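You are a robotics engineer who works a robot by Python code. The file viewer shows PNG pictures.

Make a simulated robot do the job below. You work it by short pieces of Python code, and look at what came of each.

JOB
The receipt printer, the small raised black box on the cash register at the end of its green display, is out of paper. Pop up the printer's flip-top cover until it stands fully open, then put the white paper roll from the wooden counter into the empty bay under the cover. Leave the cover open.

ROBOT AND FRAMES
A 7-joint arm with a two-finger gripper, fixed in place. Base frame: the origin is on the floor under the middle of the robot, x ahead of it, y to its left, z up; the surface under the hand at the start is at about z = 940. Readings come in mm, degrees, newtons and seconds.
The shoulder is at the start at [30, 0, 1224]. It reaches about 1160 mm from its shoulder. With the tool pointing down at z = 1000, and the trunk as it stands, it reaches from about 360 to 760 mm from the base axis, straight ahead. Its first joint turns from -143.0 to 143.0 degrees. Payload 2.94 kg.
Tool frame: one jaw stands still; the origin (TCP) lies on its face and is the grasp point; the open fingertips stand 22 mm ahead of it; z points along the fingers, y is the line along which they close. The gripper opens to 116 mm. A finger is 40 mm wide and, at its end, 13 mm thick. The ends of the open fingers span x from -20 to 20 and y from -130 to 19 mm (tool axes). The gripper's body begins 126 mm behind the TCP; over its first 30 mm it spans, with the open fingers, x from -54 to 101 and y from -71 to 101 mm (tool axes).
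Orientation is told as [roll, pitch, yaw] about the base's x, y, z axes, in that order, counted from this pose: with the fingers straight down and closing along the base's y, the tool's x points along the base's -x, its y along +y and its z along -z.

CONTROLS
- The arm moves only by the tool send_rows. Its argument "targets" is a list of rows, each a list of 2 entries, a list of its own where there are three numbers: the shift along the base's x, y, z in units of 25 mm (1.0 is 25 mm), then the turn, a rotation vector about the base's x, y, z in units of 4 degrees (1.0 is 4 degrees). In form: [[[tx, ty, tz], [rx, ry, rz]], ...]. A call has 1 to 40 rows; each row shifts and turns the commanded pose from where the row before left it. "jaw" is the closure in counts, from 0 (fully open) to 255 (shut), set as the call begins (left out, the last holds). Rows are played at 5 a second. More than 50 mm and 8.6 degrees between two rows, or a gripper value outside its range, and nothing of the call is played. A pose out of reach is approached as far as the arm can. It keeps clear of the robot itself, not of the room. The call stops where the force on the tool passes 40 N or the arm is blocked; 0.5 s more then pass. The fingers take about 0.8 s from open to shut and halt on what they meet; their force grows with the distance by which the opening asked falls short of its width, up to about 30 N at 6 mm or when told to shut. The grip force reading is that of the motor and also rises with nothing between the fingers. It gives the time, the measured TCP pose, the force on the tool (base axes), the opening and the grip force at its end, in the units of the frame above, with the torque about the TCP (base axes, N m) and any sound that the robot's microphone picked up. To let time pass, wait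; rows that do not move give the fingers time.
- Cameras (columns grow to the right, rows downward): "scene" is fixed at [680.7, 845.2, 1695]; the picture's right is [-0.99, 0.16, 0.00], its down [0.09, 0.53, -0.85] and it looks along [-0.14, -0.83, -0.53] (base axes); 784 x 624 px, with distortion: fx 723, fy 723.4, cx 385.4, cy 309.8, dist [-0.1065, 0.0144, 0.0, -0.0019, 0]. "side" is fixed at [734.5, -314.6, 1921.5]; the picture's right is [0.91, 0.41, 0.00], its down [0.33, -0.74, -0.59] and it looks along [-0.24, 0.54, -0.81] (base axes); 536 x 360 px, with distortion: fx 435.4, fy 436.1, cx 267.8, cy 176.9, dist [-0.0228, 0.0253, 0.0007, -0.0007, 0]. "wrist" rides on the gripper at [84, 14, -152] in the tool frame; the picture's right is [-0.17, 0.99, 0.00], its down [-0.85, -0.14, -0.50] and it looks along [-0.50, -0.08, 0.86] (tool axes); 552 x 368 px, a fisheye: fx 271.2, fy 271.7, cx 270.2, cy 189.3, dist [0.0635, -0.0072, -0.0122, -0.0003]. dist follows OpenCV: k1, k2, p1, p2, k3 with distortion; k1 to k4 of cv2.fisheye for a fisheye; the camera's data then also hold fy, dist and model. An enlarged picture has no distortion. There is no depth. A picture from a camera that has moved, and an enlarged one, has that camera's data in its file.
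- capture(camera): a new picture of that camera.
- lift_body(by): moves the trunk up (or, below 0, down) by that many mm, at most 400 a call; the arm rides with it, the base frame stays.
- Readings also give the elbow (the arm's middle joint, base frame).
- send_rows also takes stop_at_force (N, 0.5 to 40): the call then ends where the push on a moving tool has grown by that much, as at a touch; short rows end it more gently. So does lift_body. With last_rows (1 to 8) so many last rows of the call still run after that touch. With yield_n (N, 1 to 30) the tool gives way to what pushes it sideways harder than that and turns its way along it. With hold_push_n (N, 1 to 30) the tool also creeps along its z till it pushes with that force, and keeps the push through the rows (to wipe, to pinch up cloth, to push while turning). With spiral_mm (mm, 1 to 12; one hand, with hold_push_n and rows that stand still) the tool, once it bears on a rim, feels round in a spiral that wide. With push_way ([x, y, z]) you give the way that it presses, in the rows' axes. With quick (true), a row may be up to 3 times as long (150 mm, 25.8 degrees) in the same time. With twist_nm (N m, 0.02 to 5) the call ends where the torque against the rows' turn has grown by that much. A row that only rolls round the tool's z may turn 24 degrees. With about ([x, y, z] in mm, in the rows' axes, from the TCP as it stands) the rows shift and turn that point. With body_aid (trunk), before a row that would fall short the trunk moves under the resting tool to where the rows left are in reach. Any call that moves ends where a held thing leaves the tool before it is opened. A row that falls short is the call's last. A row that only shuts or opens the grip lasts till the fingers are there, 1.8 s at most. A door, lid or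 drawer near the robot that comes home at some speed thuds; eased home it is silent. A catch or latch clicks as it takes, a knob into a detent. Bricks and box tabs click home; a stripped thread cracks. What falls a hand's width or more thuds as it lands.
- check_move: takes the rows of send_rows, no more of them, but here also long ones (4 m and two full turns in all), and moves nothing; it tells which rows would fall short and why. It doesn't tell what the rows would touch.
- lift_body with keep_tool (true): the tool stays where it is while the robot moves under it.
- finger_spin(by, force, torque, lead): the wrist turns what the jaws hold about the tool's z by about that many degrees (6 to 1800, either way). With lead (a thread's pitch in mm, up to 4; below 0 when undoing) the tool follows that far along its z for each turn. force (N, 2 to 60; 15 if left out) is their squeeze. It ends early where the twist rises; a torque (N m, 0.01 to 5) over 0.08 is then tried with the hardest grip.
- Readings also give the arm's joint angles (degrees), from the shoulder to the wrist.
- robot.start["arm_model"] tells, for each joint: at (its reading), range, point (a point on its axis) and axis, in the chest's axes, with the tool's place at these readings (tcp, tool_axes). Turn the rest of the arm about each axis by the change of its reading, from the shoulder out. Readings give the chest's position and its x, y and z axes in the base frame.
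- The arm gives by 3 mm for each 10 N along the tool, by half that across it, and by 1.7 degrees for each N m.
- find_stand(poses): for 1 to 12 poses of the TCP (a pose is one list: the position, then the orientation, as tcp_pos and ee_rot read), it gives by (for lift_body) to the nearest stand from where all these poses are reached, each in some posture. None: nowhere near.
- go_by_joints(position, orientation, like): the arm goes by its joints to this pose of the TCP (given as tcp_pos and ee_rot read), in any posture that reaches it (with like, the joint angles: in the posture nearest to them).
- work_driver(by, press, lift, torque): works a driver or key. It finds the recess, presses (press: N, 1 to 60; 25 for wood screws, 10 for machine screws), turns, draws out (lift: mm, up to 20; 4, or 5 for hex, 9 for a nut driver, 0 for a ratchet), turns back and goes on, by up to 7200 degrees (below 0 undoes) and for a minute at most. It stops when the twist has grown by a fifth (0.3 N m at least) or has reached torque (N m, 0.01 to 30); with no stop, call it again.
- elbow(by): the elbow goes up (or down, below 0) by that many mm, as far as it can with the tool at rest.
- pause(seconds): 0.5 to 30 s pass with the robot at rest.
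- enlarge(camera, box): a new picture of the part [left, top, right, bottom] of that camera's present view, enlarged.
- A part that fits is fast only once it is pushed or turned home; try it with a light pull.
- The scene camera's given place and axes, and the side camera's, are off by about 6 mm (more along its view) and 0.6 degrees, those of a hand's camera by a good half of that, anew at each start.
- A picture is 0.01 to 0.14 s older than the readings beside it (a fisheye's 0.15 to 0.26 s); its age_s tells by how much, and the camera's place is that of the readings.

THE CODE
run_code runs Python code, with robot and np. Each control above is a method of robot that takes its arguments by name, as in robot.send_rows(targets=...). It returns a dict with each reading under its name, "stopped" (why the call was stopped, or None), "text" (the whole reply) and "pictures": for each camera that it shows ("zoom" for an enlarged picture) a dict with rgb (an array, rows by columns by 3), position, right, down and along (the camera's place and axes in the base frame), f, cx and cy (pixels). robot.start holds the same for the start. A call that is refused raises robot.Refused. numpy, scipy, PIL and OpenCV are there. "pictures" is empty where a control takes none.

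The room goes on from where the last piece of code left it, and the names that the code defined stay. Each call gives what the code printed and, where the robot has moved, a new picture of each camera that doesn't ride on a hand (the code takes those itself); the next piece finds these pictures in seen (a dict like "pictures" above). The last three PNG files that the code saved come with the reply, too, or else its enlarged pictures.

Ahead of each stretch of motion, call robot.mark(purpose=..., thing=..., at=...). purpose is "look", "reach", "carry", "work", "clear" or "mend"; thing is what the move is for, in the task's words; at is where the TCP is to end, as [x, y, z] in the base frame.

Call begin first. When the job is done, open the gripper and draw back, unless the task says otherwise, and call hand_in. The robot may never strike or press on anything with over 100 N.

Request:
begin()

```text
The code runs in /workdir/runs/start0.
t: 0.0
tcp_pos: [510.3, 21.6, 1415.9]
ee_rot: [0.0, 0.2, 0.0]
contact_force: [0.4, 0.7, -1.2]
ft_torque: [0.03, 0.01, -0.01]
grip_width: 116.0
grasp_force: 0.1
joint angles: [-3.0, 6.8, 0.2, 16.0, -0.4, 31.9, 2.8]
elbow: [280.1, 9.8, 1757.8]
trunk travel left (down, up): [-402.0, 88.0]
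chest position: [2.1, -0.1, 1307.1]
chest axes: [[1.0, 0.0, -0.0015], [0.0, 1.0, -0.0001], [0.0015, 0.0001, 1.0]]
at 0 s; pictures: scene, side
```

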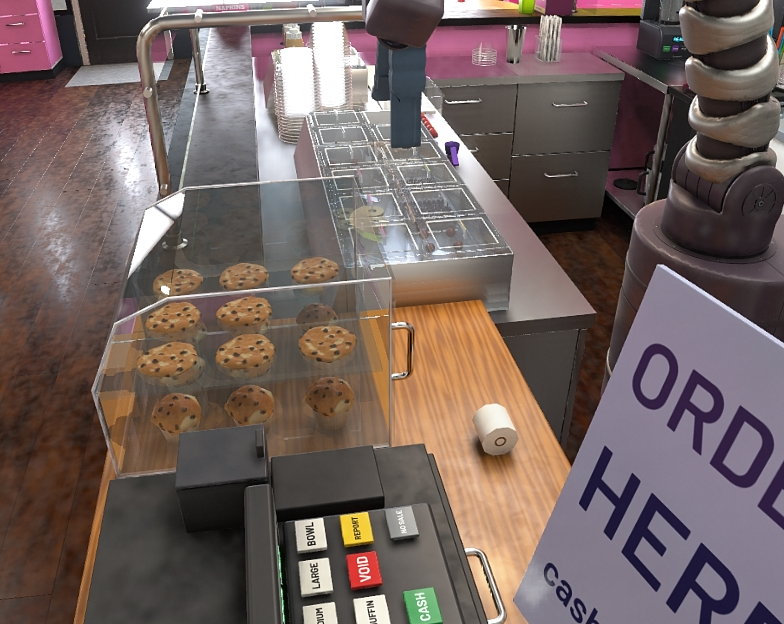

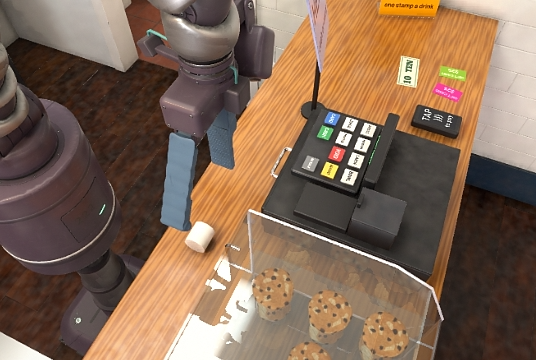

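```python
from PIL import Image
import cv2
print(robot.start.keys())
print(robot.start['arm_model'])
for k,v in robot.start['pictures'].items():
    print(k,{a:b for a,b in v.items() if a!='rgb'})
z1=robot.enlarge(camera='scene',box=[150,400,310,550])
z2=robot.enlarge(camera='side',box=[330,170,430,260])
w=robot.capture(camera='wrist')
print(z1['text']); print(z2['text']); print(w['text'])
Image.fromarray(z1['pictures']['zoom']['rgb']).save('a.png')
Image.fromarray(z2['pictures']['zoom']['rgb']).save('b.png')
Image.fromarray(w['pictures']['wrist']['rgb']).resize((1104,736)).save('c.png')
```

```text
dict_keys(['stopped', 'text', 't', 'tcp_pos', 'ee_rot', 'contact_force', 'ft_torque', 'grip_width', 'grasp_force', 'joint angles', 'elbow', 'trunk travel left (down, up)', 'chest position', 'chest axes', 'pictures', 'arm_model'])
{'at': [-2.96, 6.81, 0.22, 15.96, -0.42, 31.89, 2.78], 'range': [[-141.0, 141.0], [-24.0, 37.0], [-36.0, 36.0], [-17.0, 37.0], [-164.0, 164.0], [-39.0, 39.0], [-172.0, 172.0]], 'point': [[28.1, -0.1, -84.0], [51.9, 1.2, 135.0], [99.2, 3.3, 262.9], [280.4, 10.9, 448.8], [348.1, 14.2, 455.7], [505.9, 21.8, 374.0], [506.1, 21.7, 314.0]], 'axis': [[0.0015, 0.0001, -1.0], [-0.1548, 2.996, -0.0001], [1.8728, 0.0968, -0.6952], [-0.1957, 3.9951, 0.0288], [0.9937, 0.0479, 0.1012], [-0.1445, 2.9965, -0.0004], [0.0021, 0.0, -1.0]], 'slides': [False, False, False, False, False, False, False], 'tcp': [506.5, 21.7, 111.0], 'tool_axes': [[-1.0, 0.0002, -0.0021], [0.0002, 1.0, 0.0], [0.0021, 0.0, -1.0]]}
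scene {'position': array([ 680.7,  845.2, 1695. ]), 'right': array([-0.9864,  0.1645,  0.    ]), 'down': array([ 0.0879,  0.5273, -0.8451]), 'along': array([-0.139 , -0.8336, -0.5345]), 'f': 723.0, 'cx': 385.4, 'cy': 309.8, 'fy': 723.4, 'dist': array([-0.1065,  0.0144,  0.    , -0.0019,  0.    ]), 'model': 'radial', 'age_s': 0.061}
wrist {'position': array([ 426.5,   36.5, 1567.3]), 'right': array([1.647e-01, 9.863e-01, 5.000e-04]), 'down': array([ 0.8533, -0.1428,  0.5015]), 'along': array([ 0.4947, -0.0822, -0.8651]), 'f': 271.2, 'cx': 270.2, 'cy': 189.3, 'fy': 271.7, 'dist': array([ 0.0635, -0.0072, -0.0122, -0.0003]), 'model': 'fisheye', 'age_s': 0.205}
side {'position': array([ 734.5, -314.6, 1921.5]), 'right': array([0.9133, 0.4074, 0.    ]), 'down': array([ 0.3283, -0.736 , -0.592 ]), 'along': array([-0.2412,  0.5407, -0.8059]), 'f': 435.4, 'cx': 267.8, 'cy': 176.9, 'fy': 436.1, 'dist': array([-0.0228,  0.0253,  0.0007, -0.0007,  0.    ]), 'model': 'radial', 'age_s': 0.071}
4.06 times; it has an f, cx and cy of its own
3.96 times; it has an f, cx and cy of its own
taken
at 0 s; pictures: a.png, b.png, c.png
```

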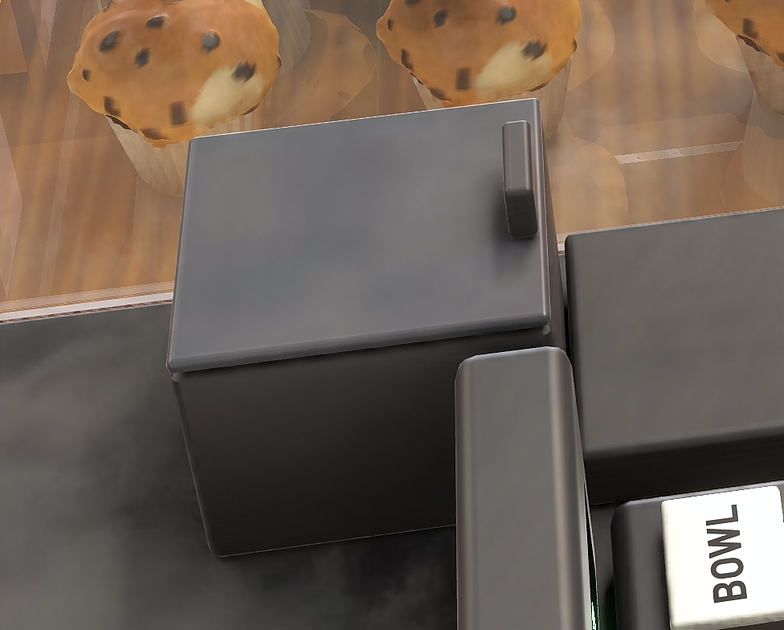

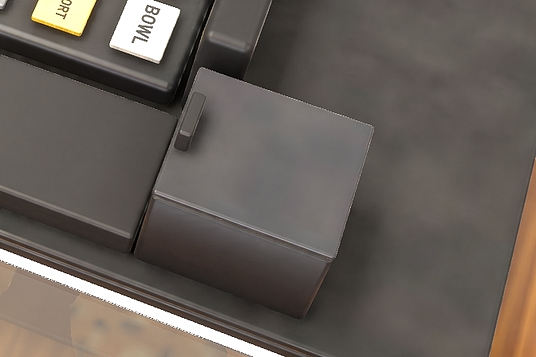

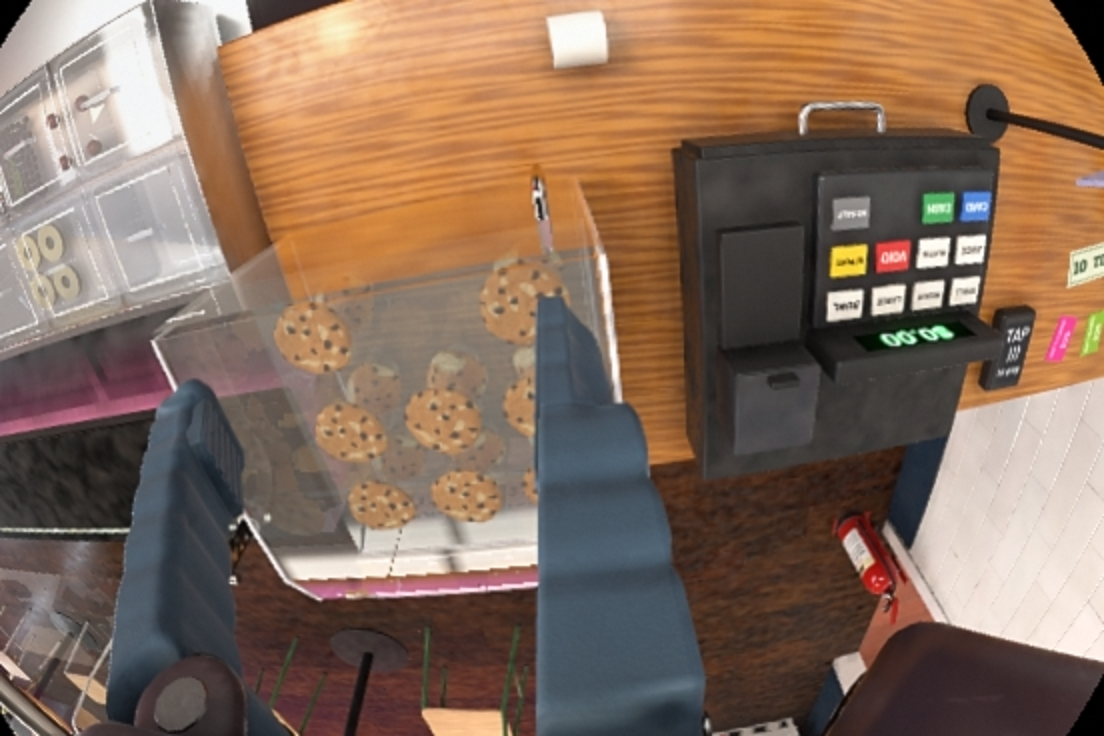

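```python
def ray(p,u,v):
    fx=p['f']; fy=p.get('fy',fx)
    K=np.array([[fx,0,p['cx']],[0,fy,p['cy']],[0,0,1.]])
    pt=np.array([[[u,v]]],float)
    m=p.get('model')
    if m=='fisheye': n=cv2.fisheye.undistortPoints(pt,K,np.array(p['dist'],float))[0,0]
    elif m=='radial': n=cv2.undistortPoints(pt,K,np.array(p['dist'],float))[0,0]
    else: n=np.array([(u-p['cx'])/fx,(v-p['cy'])/fy])
    d=n[0]*np.array(p['right'])+n[1]*np.array(p['down'])+np.array(p['along'])
    return np.array(p['position'],float),d/np.linalg.norm(d)
def proj(p,X):
    X=np.atleast_2d(np.array(X,float))-p['position']
    c=np.stack([X@p['right'],X@p['down'],X@p['along']],1)
    fx=p['f']; fy=p.get('fy',fx)
    K=np.array([[fx,0,p['cx']],[0,fy,p['cy']],[0,0,1.]])
    m=p.get('model')
    if m=='fisheye': return cv2.fisheye.projectPoints(c[None],np.zeros(3),np.zeros(3),K,np.array(p['dist'],float))[0][0]
    d=np.array(p['dist'],float) if m=='radial' else np.zeros(5)
    return cv2.projectPoints(c,np.zeros(3),np.zeros(3),K,d)[0][:,0]
def tri(*rs):
    A=np.zeros((3,3));b=np.zeros(3)
    for o,d in rs:
        M=np.eye(3)-np.outer(d,d);A+=M;b+=M@o
    X=np.linalg.solve(A,b)
    return X.round(1),[round(float(np.linalg.norm(np.cross(X-o,d))),1) for o,d in rs]
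def onz(r,z):
    o,d=r; return (o+d*(z-o[2])/d[2]).round(1)
Z1=z1['pictures']['zoom'];Z2=z2['pictures']['zoom'];W0=w['pictures']['wrist']
S0=robot.start['pictures']['scene'];D0=robot.start['pictures']['side']
print({a:b for a,b in Z1.items() if a!='rgb'})
pairs={'near,-y':((538,99),(153,191)),'far,-y':((191,139),(335,256)),'far,+y':((168,364),(374,126)),'near,+y':((549,318),(200,68)),
'tab -y top':((516,122),(183,137)),'tab +y top':((518,193),(199,93))}
for k,(a,b) in pairs.items(): print(k,tri(ray(Z1,*a),ray(Z2,*b)))
z3=robot.enlarge(camera='scene',box=[455,390,545,470])
z4=robot.enlarge(camera='side',box=[165,210,240,265])
z5=robot.enlarge(camera='wrist',box=[340,150,440,240])
Z3,Z4,Z5=[z['pictures']['zoom'] for z in (z3,z4,z5)]
for n,z in zip('abc',(Z3,Z4,Z5)): Image.fromarray(z['rgb']).save(n+'.png')
```

```text
{'position': array([ 680.7,  845.2, 1695. ]), 'right': array([-0.9864,  0.1645,  0.    ]), 'down': array([ 0.0879,  0.5273, -0.8451]), 'along': array([-0.139 , -0.8336, -0.5345]), 'f': 2934.6, 'cx': 1033.0, 'cy': -366.8, 'age_s': 0.061}
near,-y (array([ 709.1,  189.1, 1131.2]), [6.5, 6.5])
far,-y (array([ 806.5,  190.8, 1131.1]), [6.0, 6.0])
far,+y (array([ 806. ,  278. , 1131.8]), [5.9, 5.9])
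near,+y (array([ 708.5,  276.4, 1131.1]), [6.2, 6.2])
tab -y top (array([ 714.2,  217. , 1147.8]), [6.5, 6.5])
tab +y top (array([ 714. ,  246.9, 1149. ]), [6.7, 6.7])
at 0 s; pictures: a.png, b.png, c.png
```

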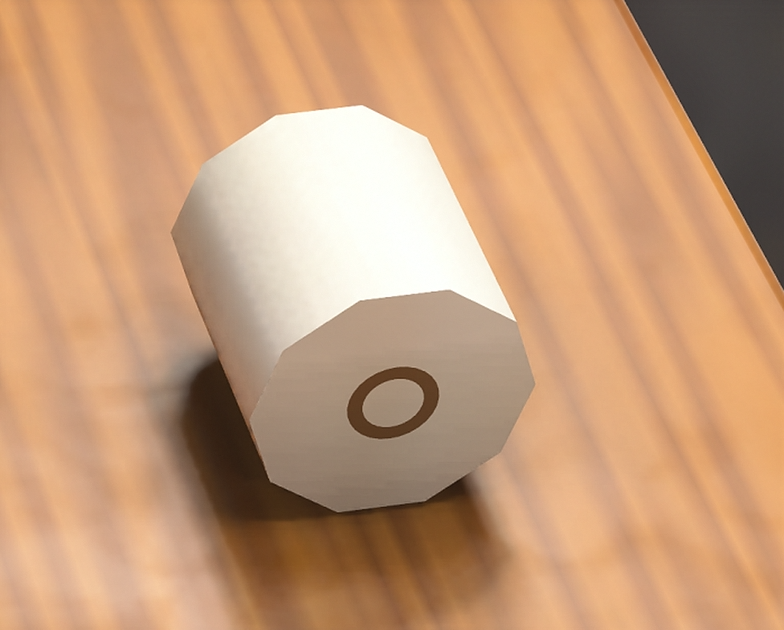

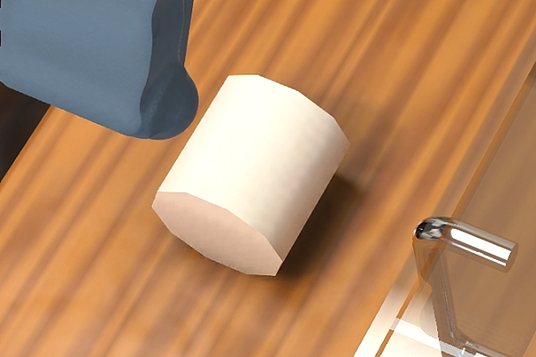

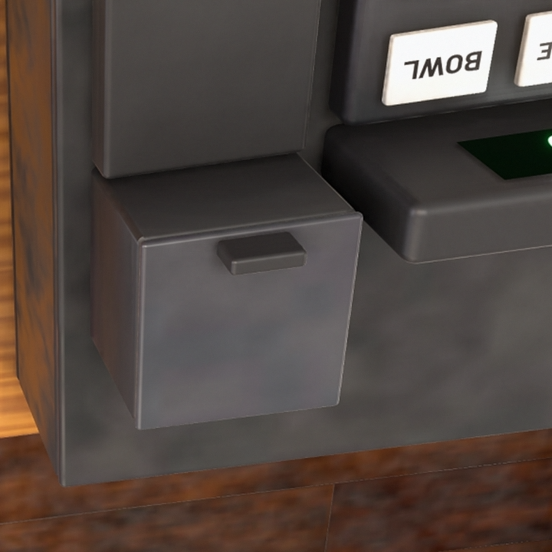

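```python
def zoom(cam,box,name=None):
    z=robot.enlarge(camera=cam,box=box)['pictures']['zoom']
    if name: Image.fromarray(z['rgb']).save(name+'.png')
    return z
def bright(z,name,g=0.55,s=1):
    a=(255*(z['rgb']/255.)**g).astype(np.uint8); im=Image.fromarray(a)
    if s!=1: im=im.resize((im.width*s,im.height*s),Image.BICUBIC)
    im.save(name+'.png')
Z6=zoom('scene',[340,20,460,160],'a')
Z7=zoom('side',[140,100,260,240]); bright(Z7,'b',1,2)
Z8=zoom('side',[340,183,415,253]); bright(Z8,'c',0.6,2)
```

```text
at 0 s; pictures: a.png, b.png, c.png
```

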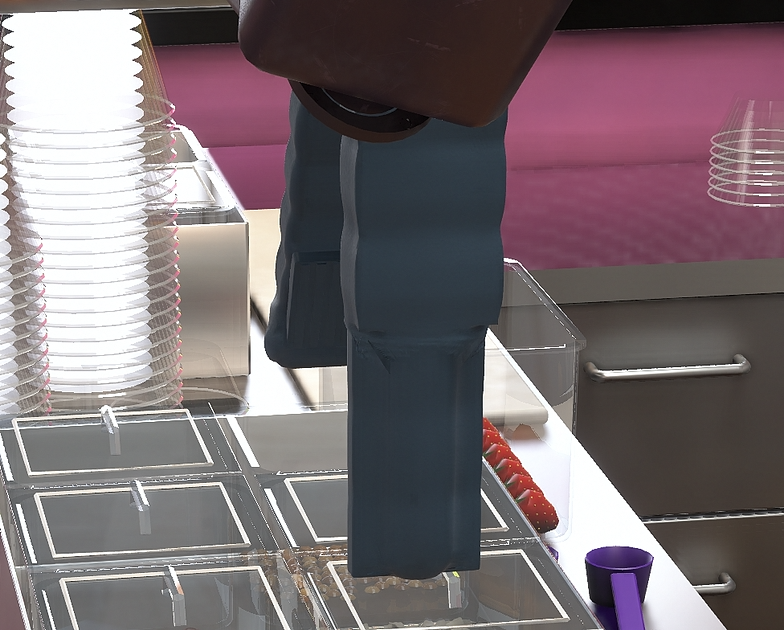

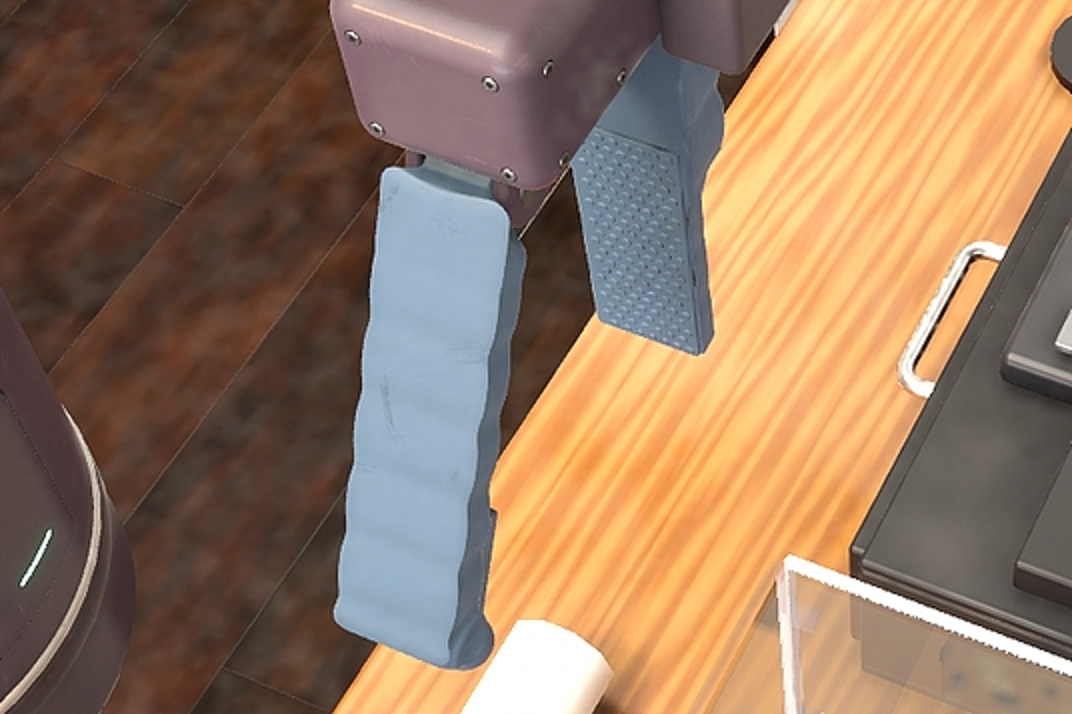

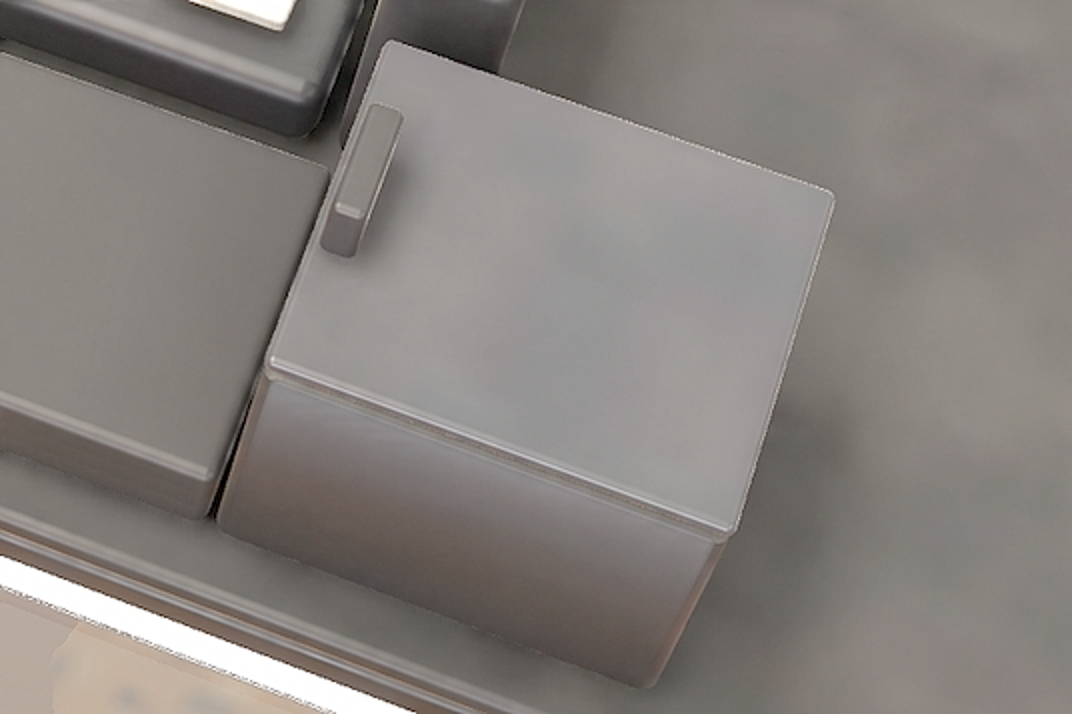

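```python
K1=zoom('scene',[280,490,450,624],'a')
K2=zoom('side',[290,105,390,195]); bright(K2,'b',1,2)
K3=zoom('wrist',[405,85,505,170]); bright(K3,'c',1,2)
for nm,z in (('Z6',Z6),('Z7',Z7)):
    T=np.array(robot.start['tcp_pos'])
    print(nm,proj(z,[T+[20,0,-22],T+[-20,0,-22],T+[20,13,-22],T+[-20,13,-22]]).round(1))
```

```text
Z6 [[372.6 585. ]
 [514.3 576.8]
 [381.  601.3]
 [524.5 592.9]]
Z7 [[357.4 192.8]
 [297.7 170.9]
 [367.2 176.8]
 [307.9 155.4]]
at 0 s; pictures: a.png, b.png, c.png
```

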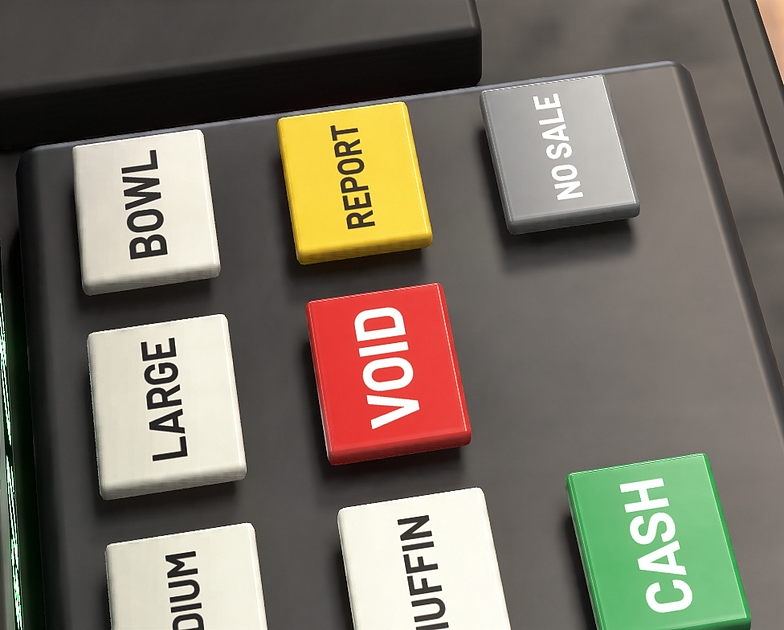

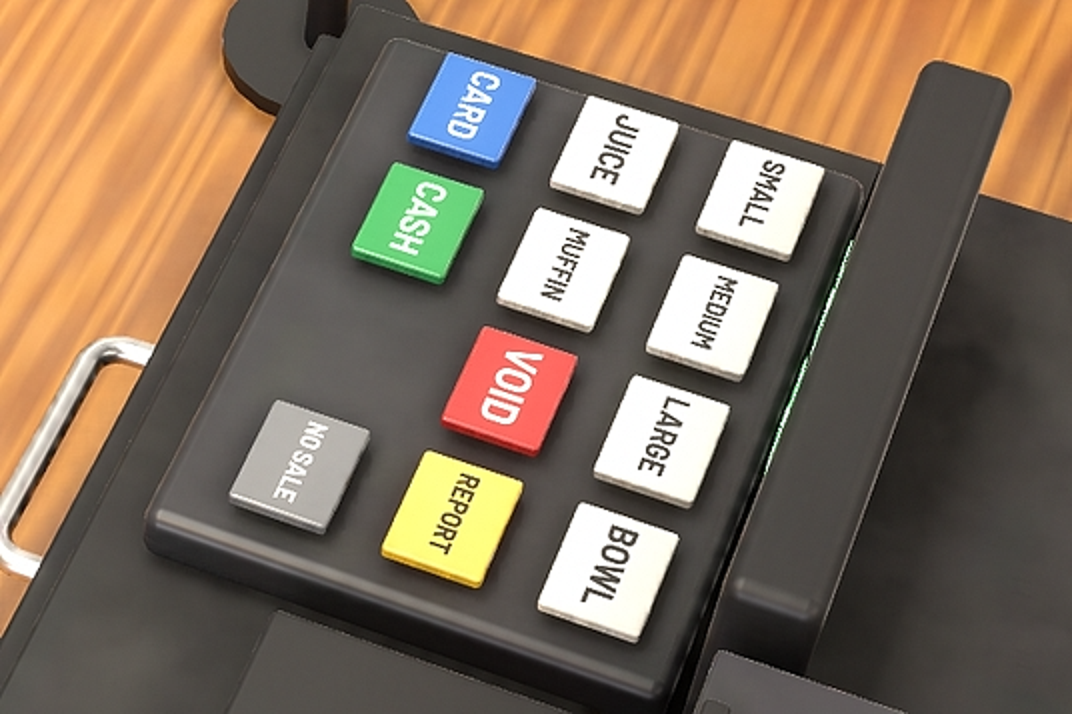

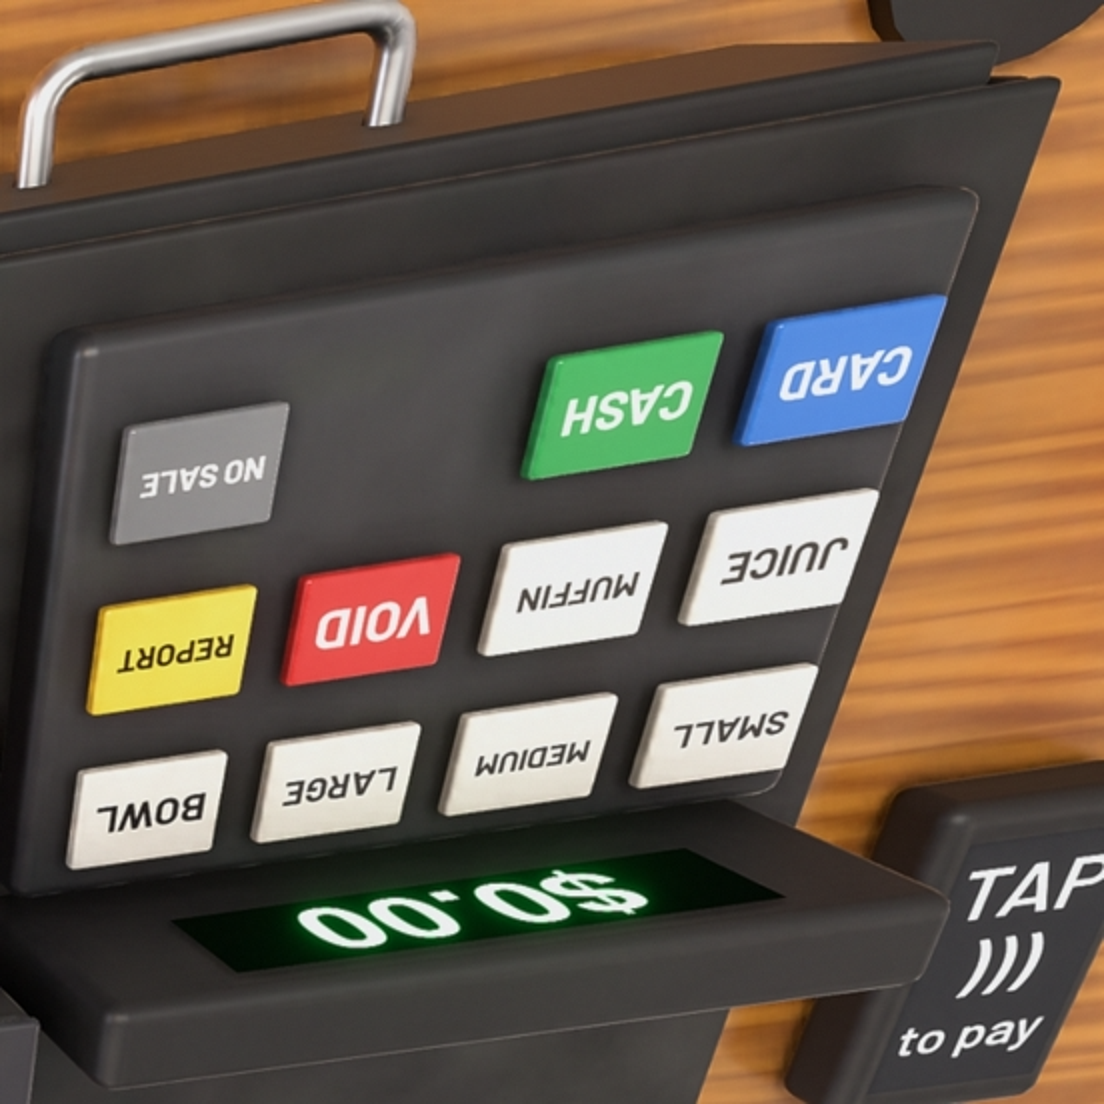

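```python
from scipy.optimize import least_squares
from scipy.spatial.transform import Rotation as Rot
R0=np.diag([-1.,1,-1])
def Rtool(rpy): return Rot.from_euler('xyz',rpy,degrees=True).as_matrix()@R0
def tag(p,cam,rd=None):
    p['cam']=cam
    if cam=='wrist': p['R']=Rtool(rd['ee_rot'])
    return p
for p in (Z1,Z3,Z6,K1,S0): tag(p,'scene')
for p in (Z2,Z4,Z7,Z8,K2,D0): tag(p,'side')
for p in (Z5,K3,W0): tag(p,'wrist',robot.start)
CAL={c:np.zeros(6) for c in ('scene','side','wrist')}
def cor(p,cal=None):
    cal=cal or CAL; e=cal[p['cam']]; t,r=e[:3],np.radians(e[3:])
    if p['cam']=='wrist': t=p['R']@t; r=p['R']@r
    M=Rot.from_rotvec(r).as_matrix(); q=dict(p)
    q['position']=p['position']+t
    for k in ('right','down','along'): q[k]=M@p[k]
    return q
h=lambda u,v:((u+.5)/2-.5,(v+.5)/2-.5)
OBS={'voidO':[(K1,(391,381)),(K2,h(517,382)),(K3,h(385,621))],
'bowlO':[(K1,(147,219)),(K2,h(615,559)),(K3,h(169,809))],
'noO':[(K1,(567,175)),(K2,h(312,446)),(K3,h(238,469))],
'cashA':[(K1,(660,561)),(K2,h(425,212)),(K3,h(645,405))],
'n-':[(Z1,(538,99)),(Z8,h(270,361)),(Z5,(142,243))],
'f-':[(Z1,(191,139)),(Z8,h(735,526)),(Z5,(139,429))],
'f+':[(Z1,(169,361)),(Z8,h(835,193)),(Z5,(339,404))],
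'n+':[(Z1,(548,316)),(Z8,h(386,39)),(Z5,(362,215))],
'tab-':[(Z1,(516,122)),(Z8,h(349,209)),(Z5,(233,268))],
'tab+':[(Z1,(518,192)),(Z8,h(388,105)),(Z5,(304,258))],
'tip0':[(Z6,(413,566)),(Z7,h(648,337))]}
PRI={'tip0':(np.array(robot.start['tcp_pos'])+[0,0,-21],np.array([.7,1.5,2.5]))}
def BA():
    global CAL,PT
    names=list(OBS)
    x0=np.concatenate([CAL['scene'],CAL['side'],CAL['wrist']]+[PRI[n][0] if n in PRI else tri(*[ray(cor(p),*uv) for p,uv in OBS[n]])[0] for n in names])
    def f(x):
        cal={'scene':x[:6],'side':x[6:12],'wrist':x[12:18]}
        r=[x[:3]/5,x[3:6]/.4,x[6:9]/5,x[9:12]/.4,x[12:15]/2.5,x[15:18]/.25]
        for i,n in enumerate(names):
            X=x[18+3*i:21+3*i]
            for p,uv in OBS[n]:
                o,d=ray(cor(p,cal),*uv); r.append(np.cross(X-o,d)/(0.2+0.0006*np.linalg.norm(X-o)))
            if n in PRI: r.append((X-PRI[n][0])/PRI[n][1])
        return np.concatenate(r)
    s=least_squares(f,x0,loss='soft_l1',f_scale=2); x=s.x
    CAL={'scene':x[:6],'side':x[6:12],'wrist':x[12:18]}
    PT={n:x[18+3*i:21+3*i] for i,n in enumerate(names)}
    for c in CAL: print(c,CAL[c].round(2))
    for n in names:
        print(n,PT[n].round(1),[round(float(np.linalg.norm(np.cross(PT[n]-o,d))),1) for o,d in [ray(cor(p),*uv) for p,uv in OBS[n]]])
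BA()
G1=tag(zoom('scene',[80,160,430,490],'a'),'scene')
G2=tag(zoom('side',[200,190,455,360]),'side'); bright(G2,'b',1,2)
G3=tag(zoom('wrist',[255,0,325,50]),'wrist',robot.start); bright(G3,'c',1,1)
```

```text
scene [-2.51 -0.78 -1.7   0.07 -0.05 -0.44]
side [ 2.82 -4.94 -1.81 -0.06 -0.11 -0.16]
wrist [ 0.7   0.17 -0.08  0.08  0.02 -0.14]
voidO [ 619.   379.5 1081.4] [0.5, 0.4, 0.4]
bowlO [ 668.   326.4 1082.2] [0.2, 0.7, 0.3]
noO [ 569.1  330.3 1081.9] [0.2, 0.7, 0.3]
cashA [ 569.5  434.5 1082.6] [0.1, 0.3, 0.1]
n- [ 708.6  185.2 1125. ] [0.2, 0.4, 0.3]
f- [ 806.5  185.9 1125.9] [0.2, 0.1, 0.1]
f+ [ 806.   273.1 1126.8] [0.2, 0.5, 0.3]
n+ [ 708.5  272.9 1126.3] [0.3, 0.7, 0.2]
tab- [ 713.9  215.1 1143.9] [0.1, 0.3, 0.1]
tab+ [ 714.   243.2 1143.7] [0.3, 0.6, 0.2]
tip0 [ 510.3   22.  1395.7] [0.0, 0.1]
at 0 s; pictures: a.png, b.png, c.png
```

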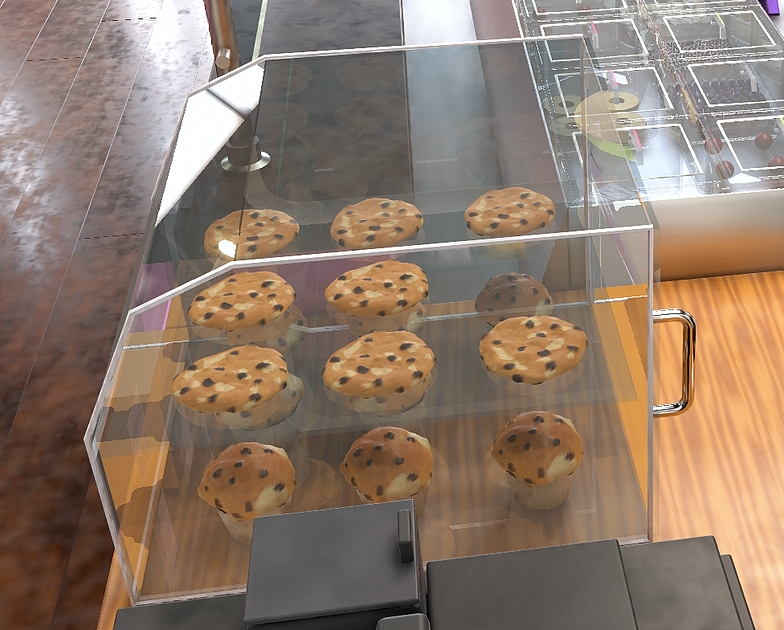

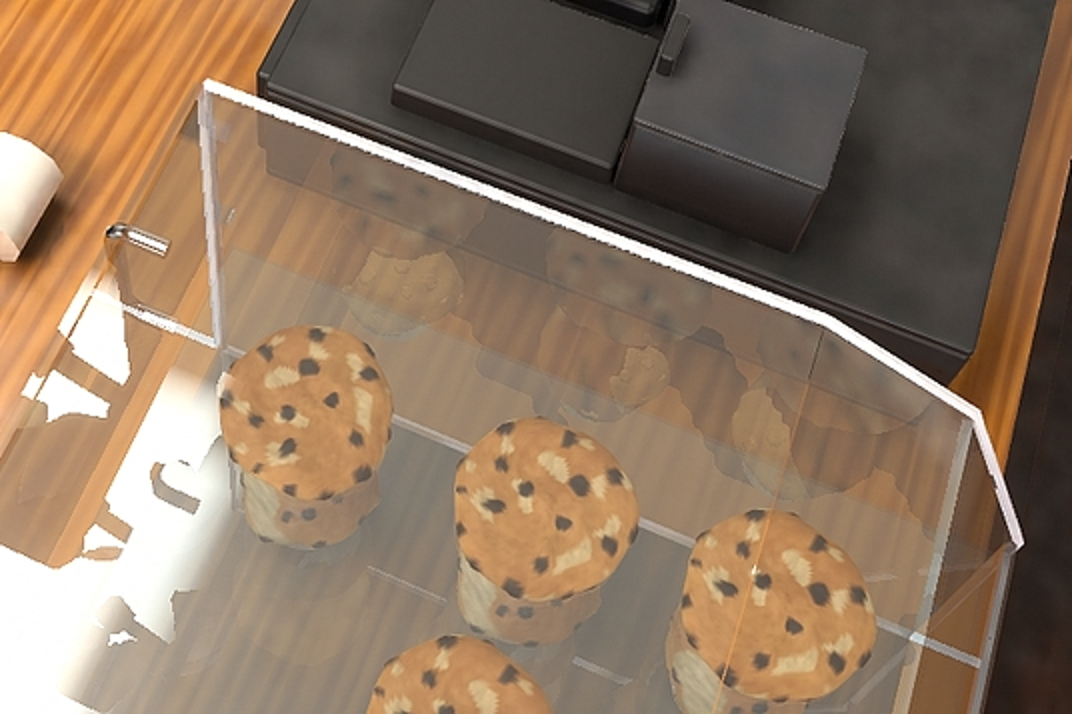

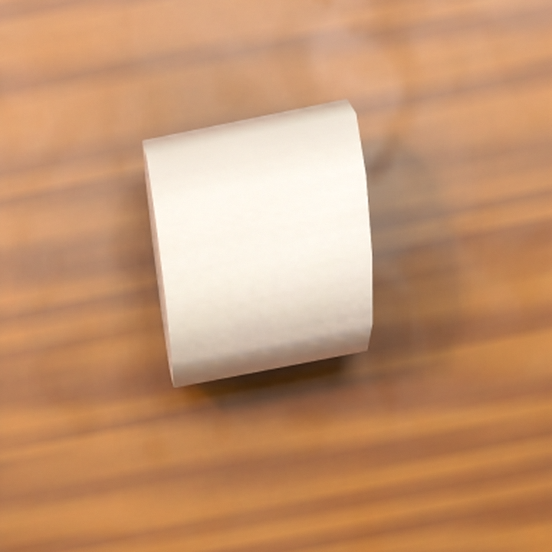

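```python
def T(*o): return tri(*[ray(cor(p),*uv) for p,uv in o])
print('case top near +y',T((G1,(651,227)),(G2,h(208,84))))
print('case top far +y',T((G1,(232,265)),(G2,h(826,319))))
print('case 2',T((G1,(130,313)),(G2,h(976,415))))
print('handle top',T((G1,(690,318)),(G2,h(116,233))))
print('printer base far-', onz(ray(cor(Z8),*h(652,688)),1040),onz(ray(cor(Z8),*h(652,688)),1050), T((Z8,h(652,688)),(Z5,(93,342))))
print('display top -y near', T((Z1,(562,350)),(K2,h(728,580)),(Z5,(415,212))))
print('display top -y far', T((Z1,(460,361)),(K2,h(818,610)),(Z5,(412,261))))
print('display +y', T((K2,h(1008,85)),(K3,h(920,975))))
print('flat box', T((Z1,(567,236)),(Z8,h(210,475)),(Z5,(107,177))))
# roll
print('roll top verts +y', T((Z3,(361,300)),(Z4,(300,92))), T((Z3,(450,290)),(Z4,(260,75))), T((Z3,(516,321)),(Z4,(229,76))), T((Z3,(283,350)),(Z4,(334,119))))
print('roll top verts -y', T((Z3,(276,115)),(Z4,(233,213))), T((Z3,(362,105)),(Z4,(190,194))),T((Z3,(428,137)),(Z4,(159,192))),T((Z3,(204,163)),(Z4,(269,239))),T((Z3,(171,233)),(Z4,(284,262))))
print('sign', T((S0,(660,265)),(D0,(321,72))))
print('sign pole base', onz(ray(cor(D0),313,110),945), onz(ray(cor(W0),493,56),945))
sg=tag(zoom('side',[270,0,380,125]),'side'); bright(sg,'a',1,2)
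```

```text
case top near +y (array([ 534.4,   57.5, 1233.2]), [0.0, 0.0])
case top far +y (array([ 812.4,   58.3, 1232.7]), [0.5, 0.5])
case 2 (array([ 882.4,   57.9, 1202.8]), [0.5, 0.5])
handle top (array([ 498.4,   20.4, 1129.4]), [0.9, 0.9])
printer base far- [ 807.2  193.9 1040. ] [ 806.4  188.  1050. ] (array([ 806.1,  184.7, 1056.6]), [0.5, 0.5])
display top -y near (array([ 705.1,  291.3, 1132.9]), [0.9, 1.6, 1.7])
display top -y far (array([ 730.3,  292.2, 1133.1]), [0.8, 0.5, 0.4])
display +y (array([ 729.5,  514.8, 1132.4]), [0.4, 0.4])
flat box (array([ 704.5,  186.4, 1072. ]), [0.5, 0.7, 0.2])
roll top verts +y (array([ 389.3,  107.3, 1000.4]), [0.3, 0.3]) (array([ 372.3,  107.6, 1000.5]), [0.2, 0.2]) (array([358.1, 107.1, 990.4]), [0.1, 0.1]) (array([403. , 107. , 990.1]), [0.0, 0.0])
roll top verts -y (array([390.1,  53.5, 999.7]), [1.1, 1.1]) (array([ 372.6,   53.7, 1000. ]), [0.7, 0.7]) (array([358.2,  53.7, 990.2]), [0.3, 0.3]) (array([403.7,  53.5, 989.8]), [1.1, 1.1]) (array([408.5,  53.9, 973.6]), [0.2, 0.2])
sign (array([ 472.3,  388.5, 1379.5]), [100.2, 100.2])
sign pole base [474.2 627.8 945. ] [479.2 617.3 945. ]
at 0 s; pictures: a.png
```

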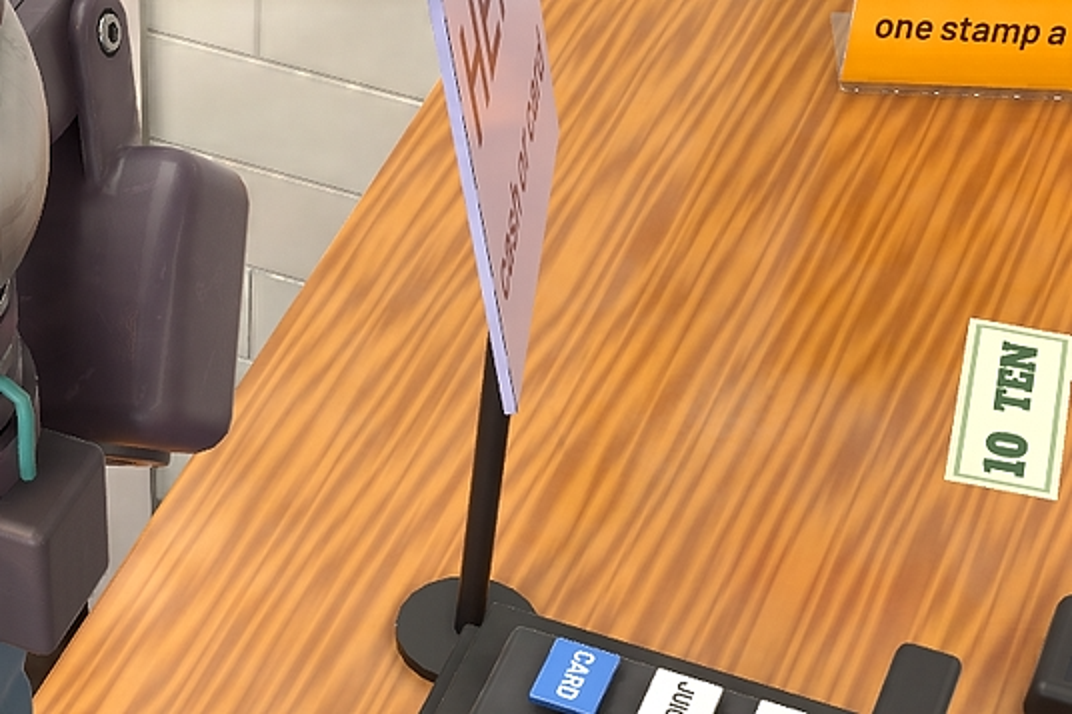

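```python
print('moving tip', T((Z6,(272,362)),(Z7,h(452,668))))
print(Rtool([0,-30,0]).round(2))
def fs(*poses):
    r=robot.find_stand(poses=[list(map(float,p)) for p in poses]); return r['text']
for th in (0,10,20,30,45,60):
    t=np.radians(th); d=np.array([np.sin(t),0,-np.cos(t)]); u=np.array([np.cos(t),0,np.sin(t)])
    for nm,P in (('tab',[714,244,1138]),('open',[843,244,1209])):
        X=np.array(P)-15*d+11*u
        print(th,nm,X.round(),fs([*X,0,-th,0]))
print(fs([757,256,1110,0,0,0])); print(fs([757,256,1110,0,-10,0])); print(fs([381,108,985,0,0,0]));print(fs([381,108,985,0,-10,0]))
```

```text
moving tip (array([ 526.2, -108.3, 1417. ]), [2.8, 2.8])
[[-0.87  0.    0.5 ]
 [ 0.    1.    0.  ]
 [-0.5   0.   -0.87]]
0 tab [ 725.  244. 1153.] by: None
0 open [ 854.  244. 1224.] by: None
10 tab [ 722.  244. 1155.] by: 0.0
10 open [ 851.  244. 1226.] by: None
20 tab [ 719.  244. 1156.] by: 0.0
20 open [ 848.  244. 1227.] by: None
30 tab [ 716.  244. 1156.] by: 0.0
30 open [ 845.  244. 1227.] by: 0.0
45 tab [ 711.  244. 1156.] by: 0.0
45 open [ 840.  244. 1227.] by: 0.0
60 tab [ 707.  244. 1155.] by: 0.0
60 open [ 836.  244. 1226.] by: 0.0
by: None
by: 0.0
by: 0.0
by: 0.0
at 0 s; pictures: scene, side
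```

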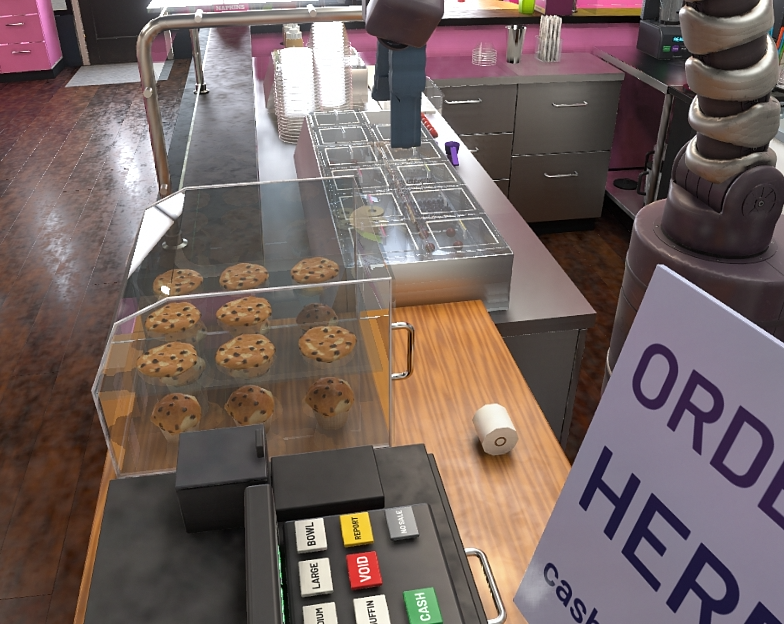

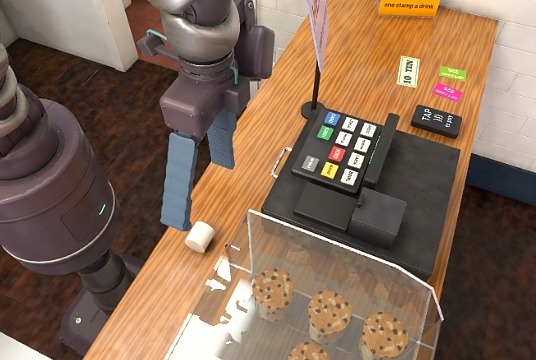

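```python
from scipy.interpolate import CubicSpline
from scipy.spatial.transform import Slerp
last=robot.start
def RR(rpy): return Rot.from_euler('xyz',rpy,degrees=True)
def rows_from(Ps,Rs):
    return [[list(map(float,(Ps[i+1]-Ps[i])/25)),list(map(float,(Rs[i+1]*Rs[i].inv()).as_rotvec(degrees=True)/4))] for i in range(len(Ps)-1)]
def plan(wps,step=30,rstep=5,start=None,blend=40):
    P=[np.array(last['tcp_pos'] if start is None else start[0],float)]+[np.array(w[0],float) for w in wps]
    E=[np.array(last['ee_rot'] if start is None else start[1],float)]+[np.array(w[1],float) for w in wps]
    L=[max(np.linalg.norm(P[i+1]-P[i]),np.degrees((RR(E[i+1])*RR(E[i]).inv()).magnitude())*step/rstep,1e-3) for i in range(len(P)-1)]
    s=np.r_[0,np.cumsum(L)]; sl=Slerp(s,RR(np.array(E)))
    lin=lambda q: np.array([np.interp(q,s,[p[k] for p in P]) for k in range(3)])
    def pos(q):
        for i in range(1,len(P)-1):
            b=min(blend,L[i-1]/2,L[i]/2)
            if abs(q-s[i])<b:
                t=(q-s[i]+b)/(2*b); return (1-t)**2*lin(s[i]-b)+2*t*(1-t)*P[i]+t*t*lin(s[i]+b)
        return lin(q)
    n=int(np.ceil(s[-1]/step))+2
    wt=np.minimum(1,np.minimum(np.arange(1,n+1),np.arange(n,0,-1))/3.)
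    q=np.clip(np.r_[0,np.cumsum(wt)]/wt.sum()*s[-1],0,s[-1])
    return rows_from([pos(a) for a in q],[sl(a) for a in q])
def send(rows,**k):
    global last
    last=robot.send_rows(targets=rows,**k); print(last['text']); return last
def du(th):
    t=np.radians(th); return np.array([np.sin(t),0,-np.cos(t)]),np.array([np.cos(t),0,np.sin(t)])
d,u=du(45)
GR=np.array([714,244.5,1138])-14*d+11*u
PRE=GR+[-18,8,35]
rows=plan([(PRE,[0,-45,0])])
print(len(rows),robot.check_move(targets=rows)['text'])
robot.mark(purpose='reach',thing="printer's flip-top cover",at=PRE.round(1).tolist())
send(rows,jaw=140)
W1=tag(robot.capture(camera='wrist')['pictures']['wrist'],'wrist',last); bright(W1,'a',0.8,2)
A1=tag(zoom('scene',[200,340,340,470]),'scene'); bright(A1,'b',0.7)
A2=tag(zoom('side',[320,160,410,230]),'side'); bright(A2,'c',0.8,2)
```

```text
15 every row is in reach
t: 4.1
tcp_pos: [693.1, 255.2, 1191.1]
ee_rot: [0.3, -45.1, 0.1]
contact_force: [0.1, 0.3, 0.1]
ft_torque: [0.03, 0.0, 0.02]
grip_width: 52.0
grasp_force: 0.1
joint angles: [-9.5, 12.5, -25.9, 23.4, 18.0, 2.2, 40.1]
elbow: [302.3, 235.1, 1555.7]
joints allow a turn about the tool's z of: [150.0, -290.0]
trunk travel left (down, up): [-402.0, 88.0]
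chest position: [3.0, 0.1, 1307.5]
chest axes: [[1.0, -0.0001, -0.0016], [0.0001, 1.0, -0.0011], [0.0016, 0.0011, 1.0]]
at 4 s; pictures: scene, side, a.png, b.png, c.png
```

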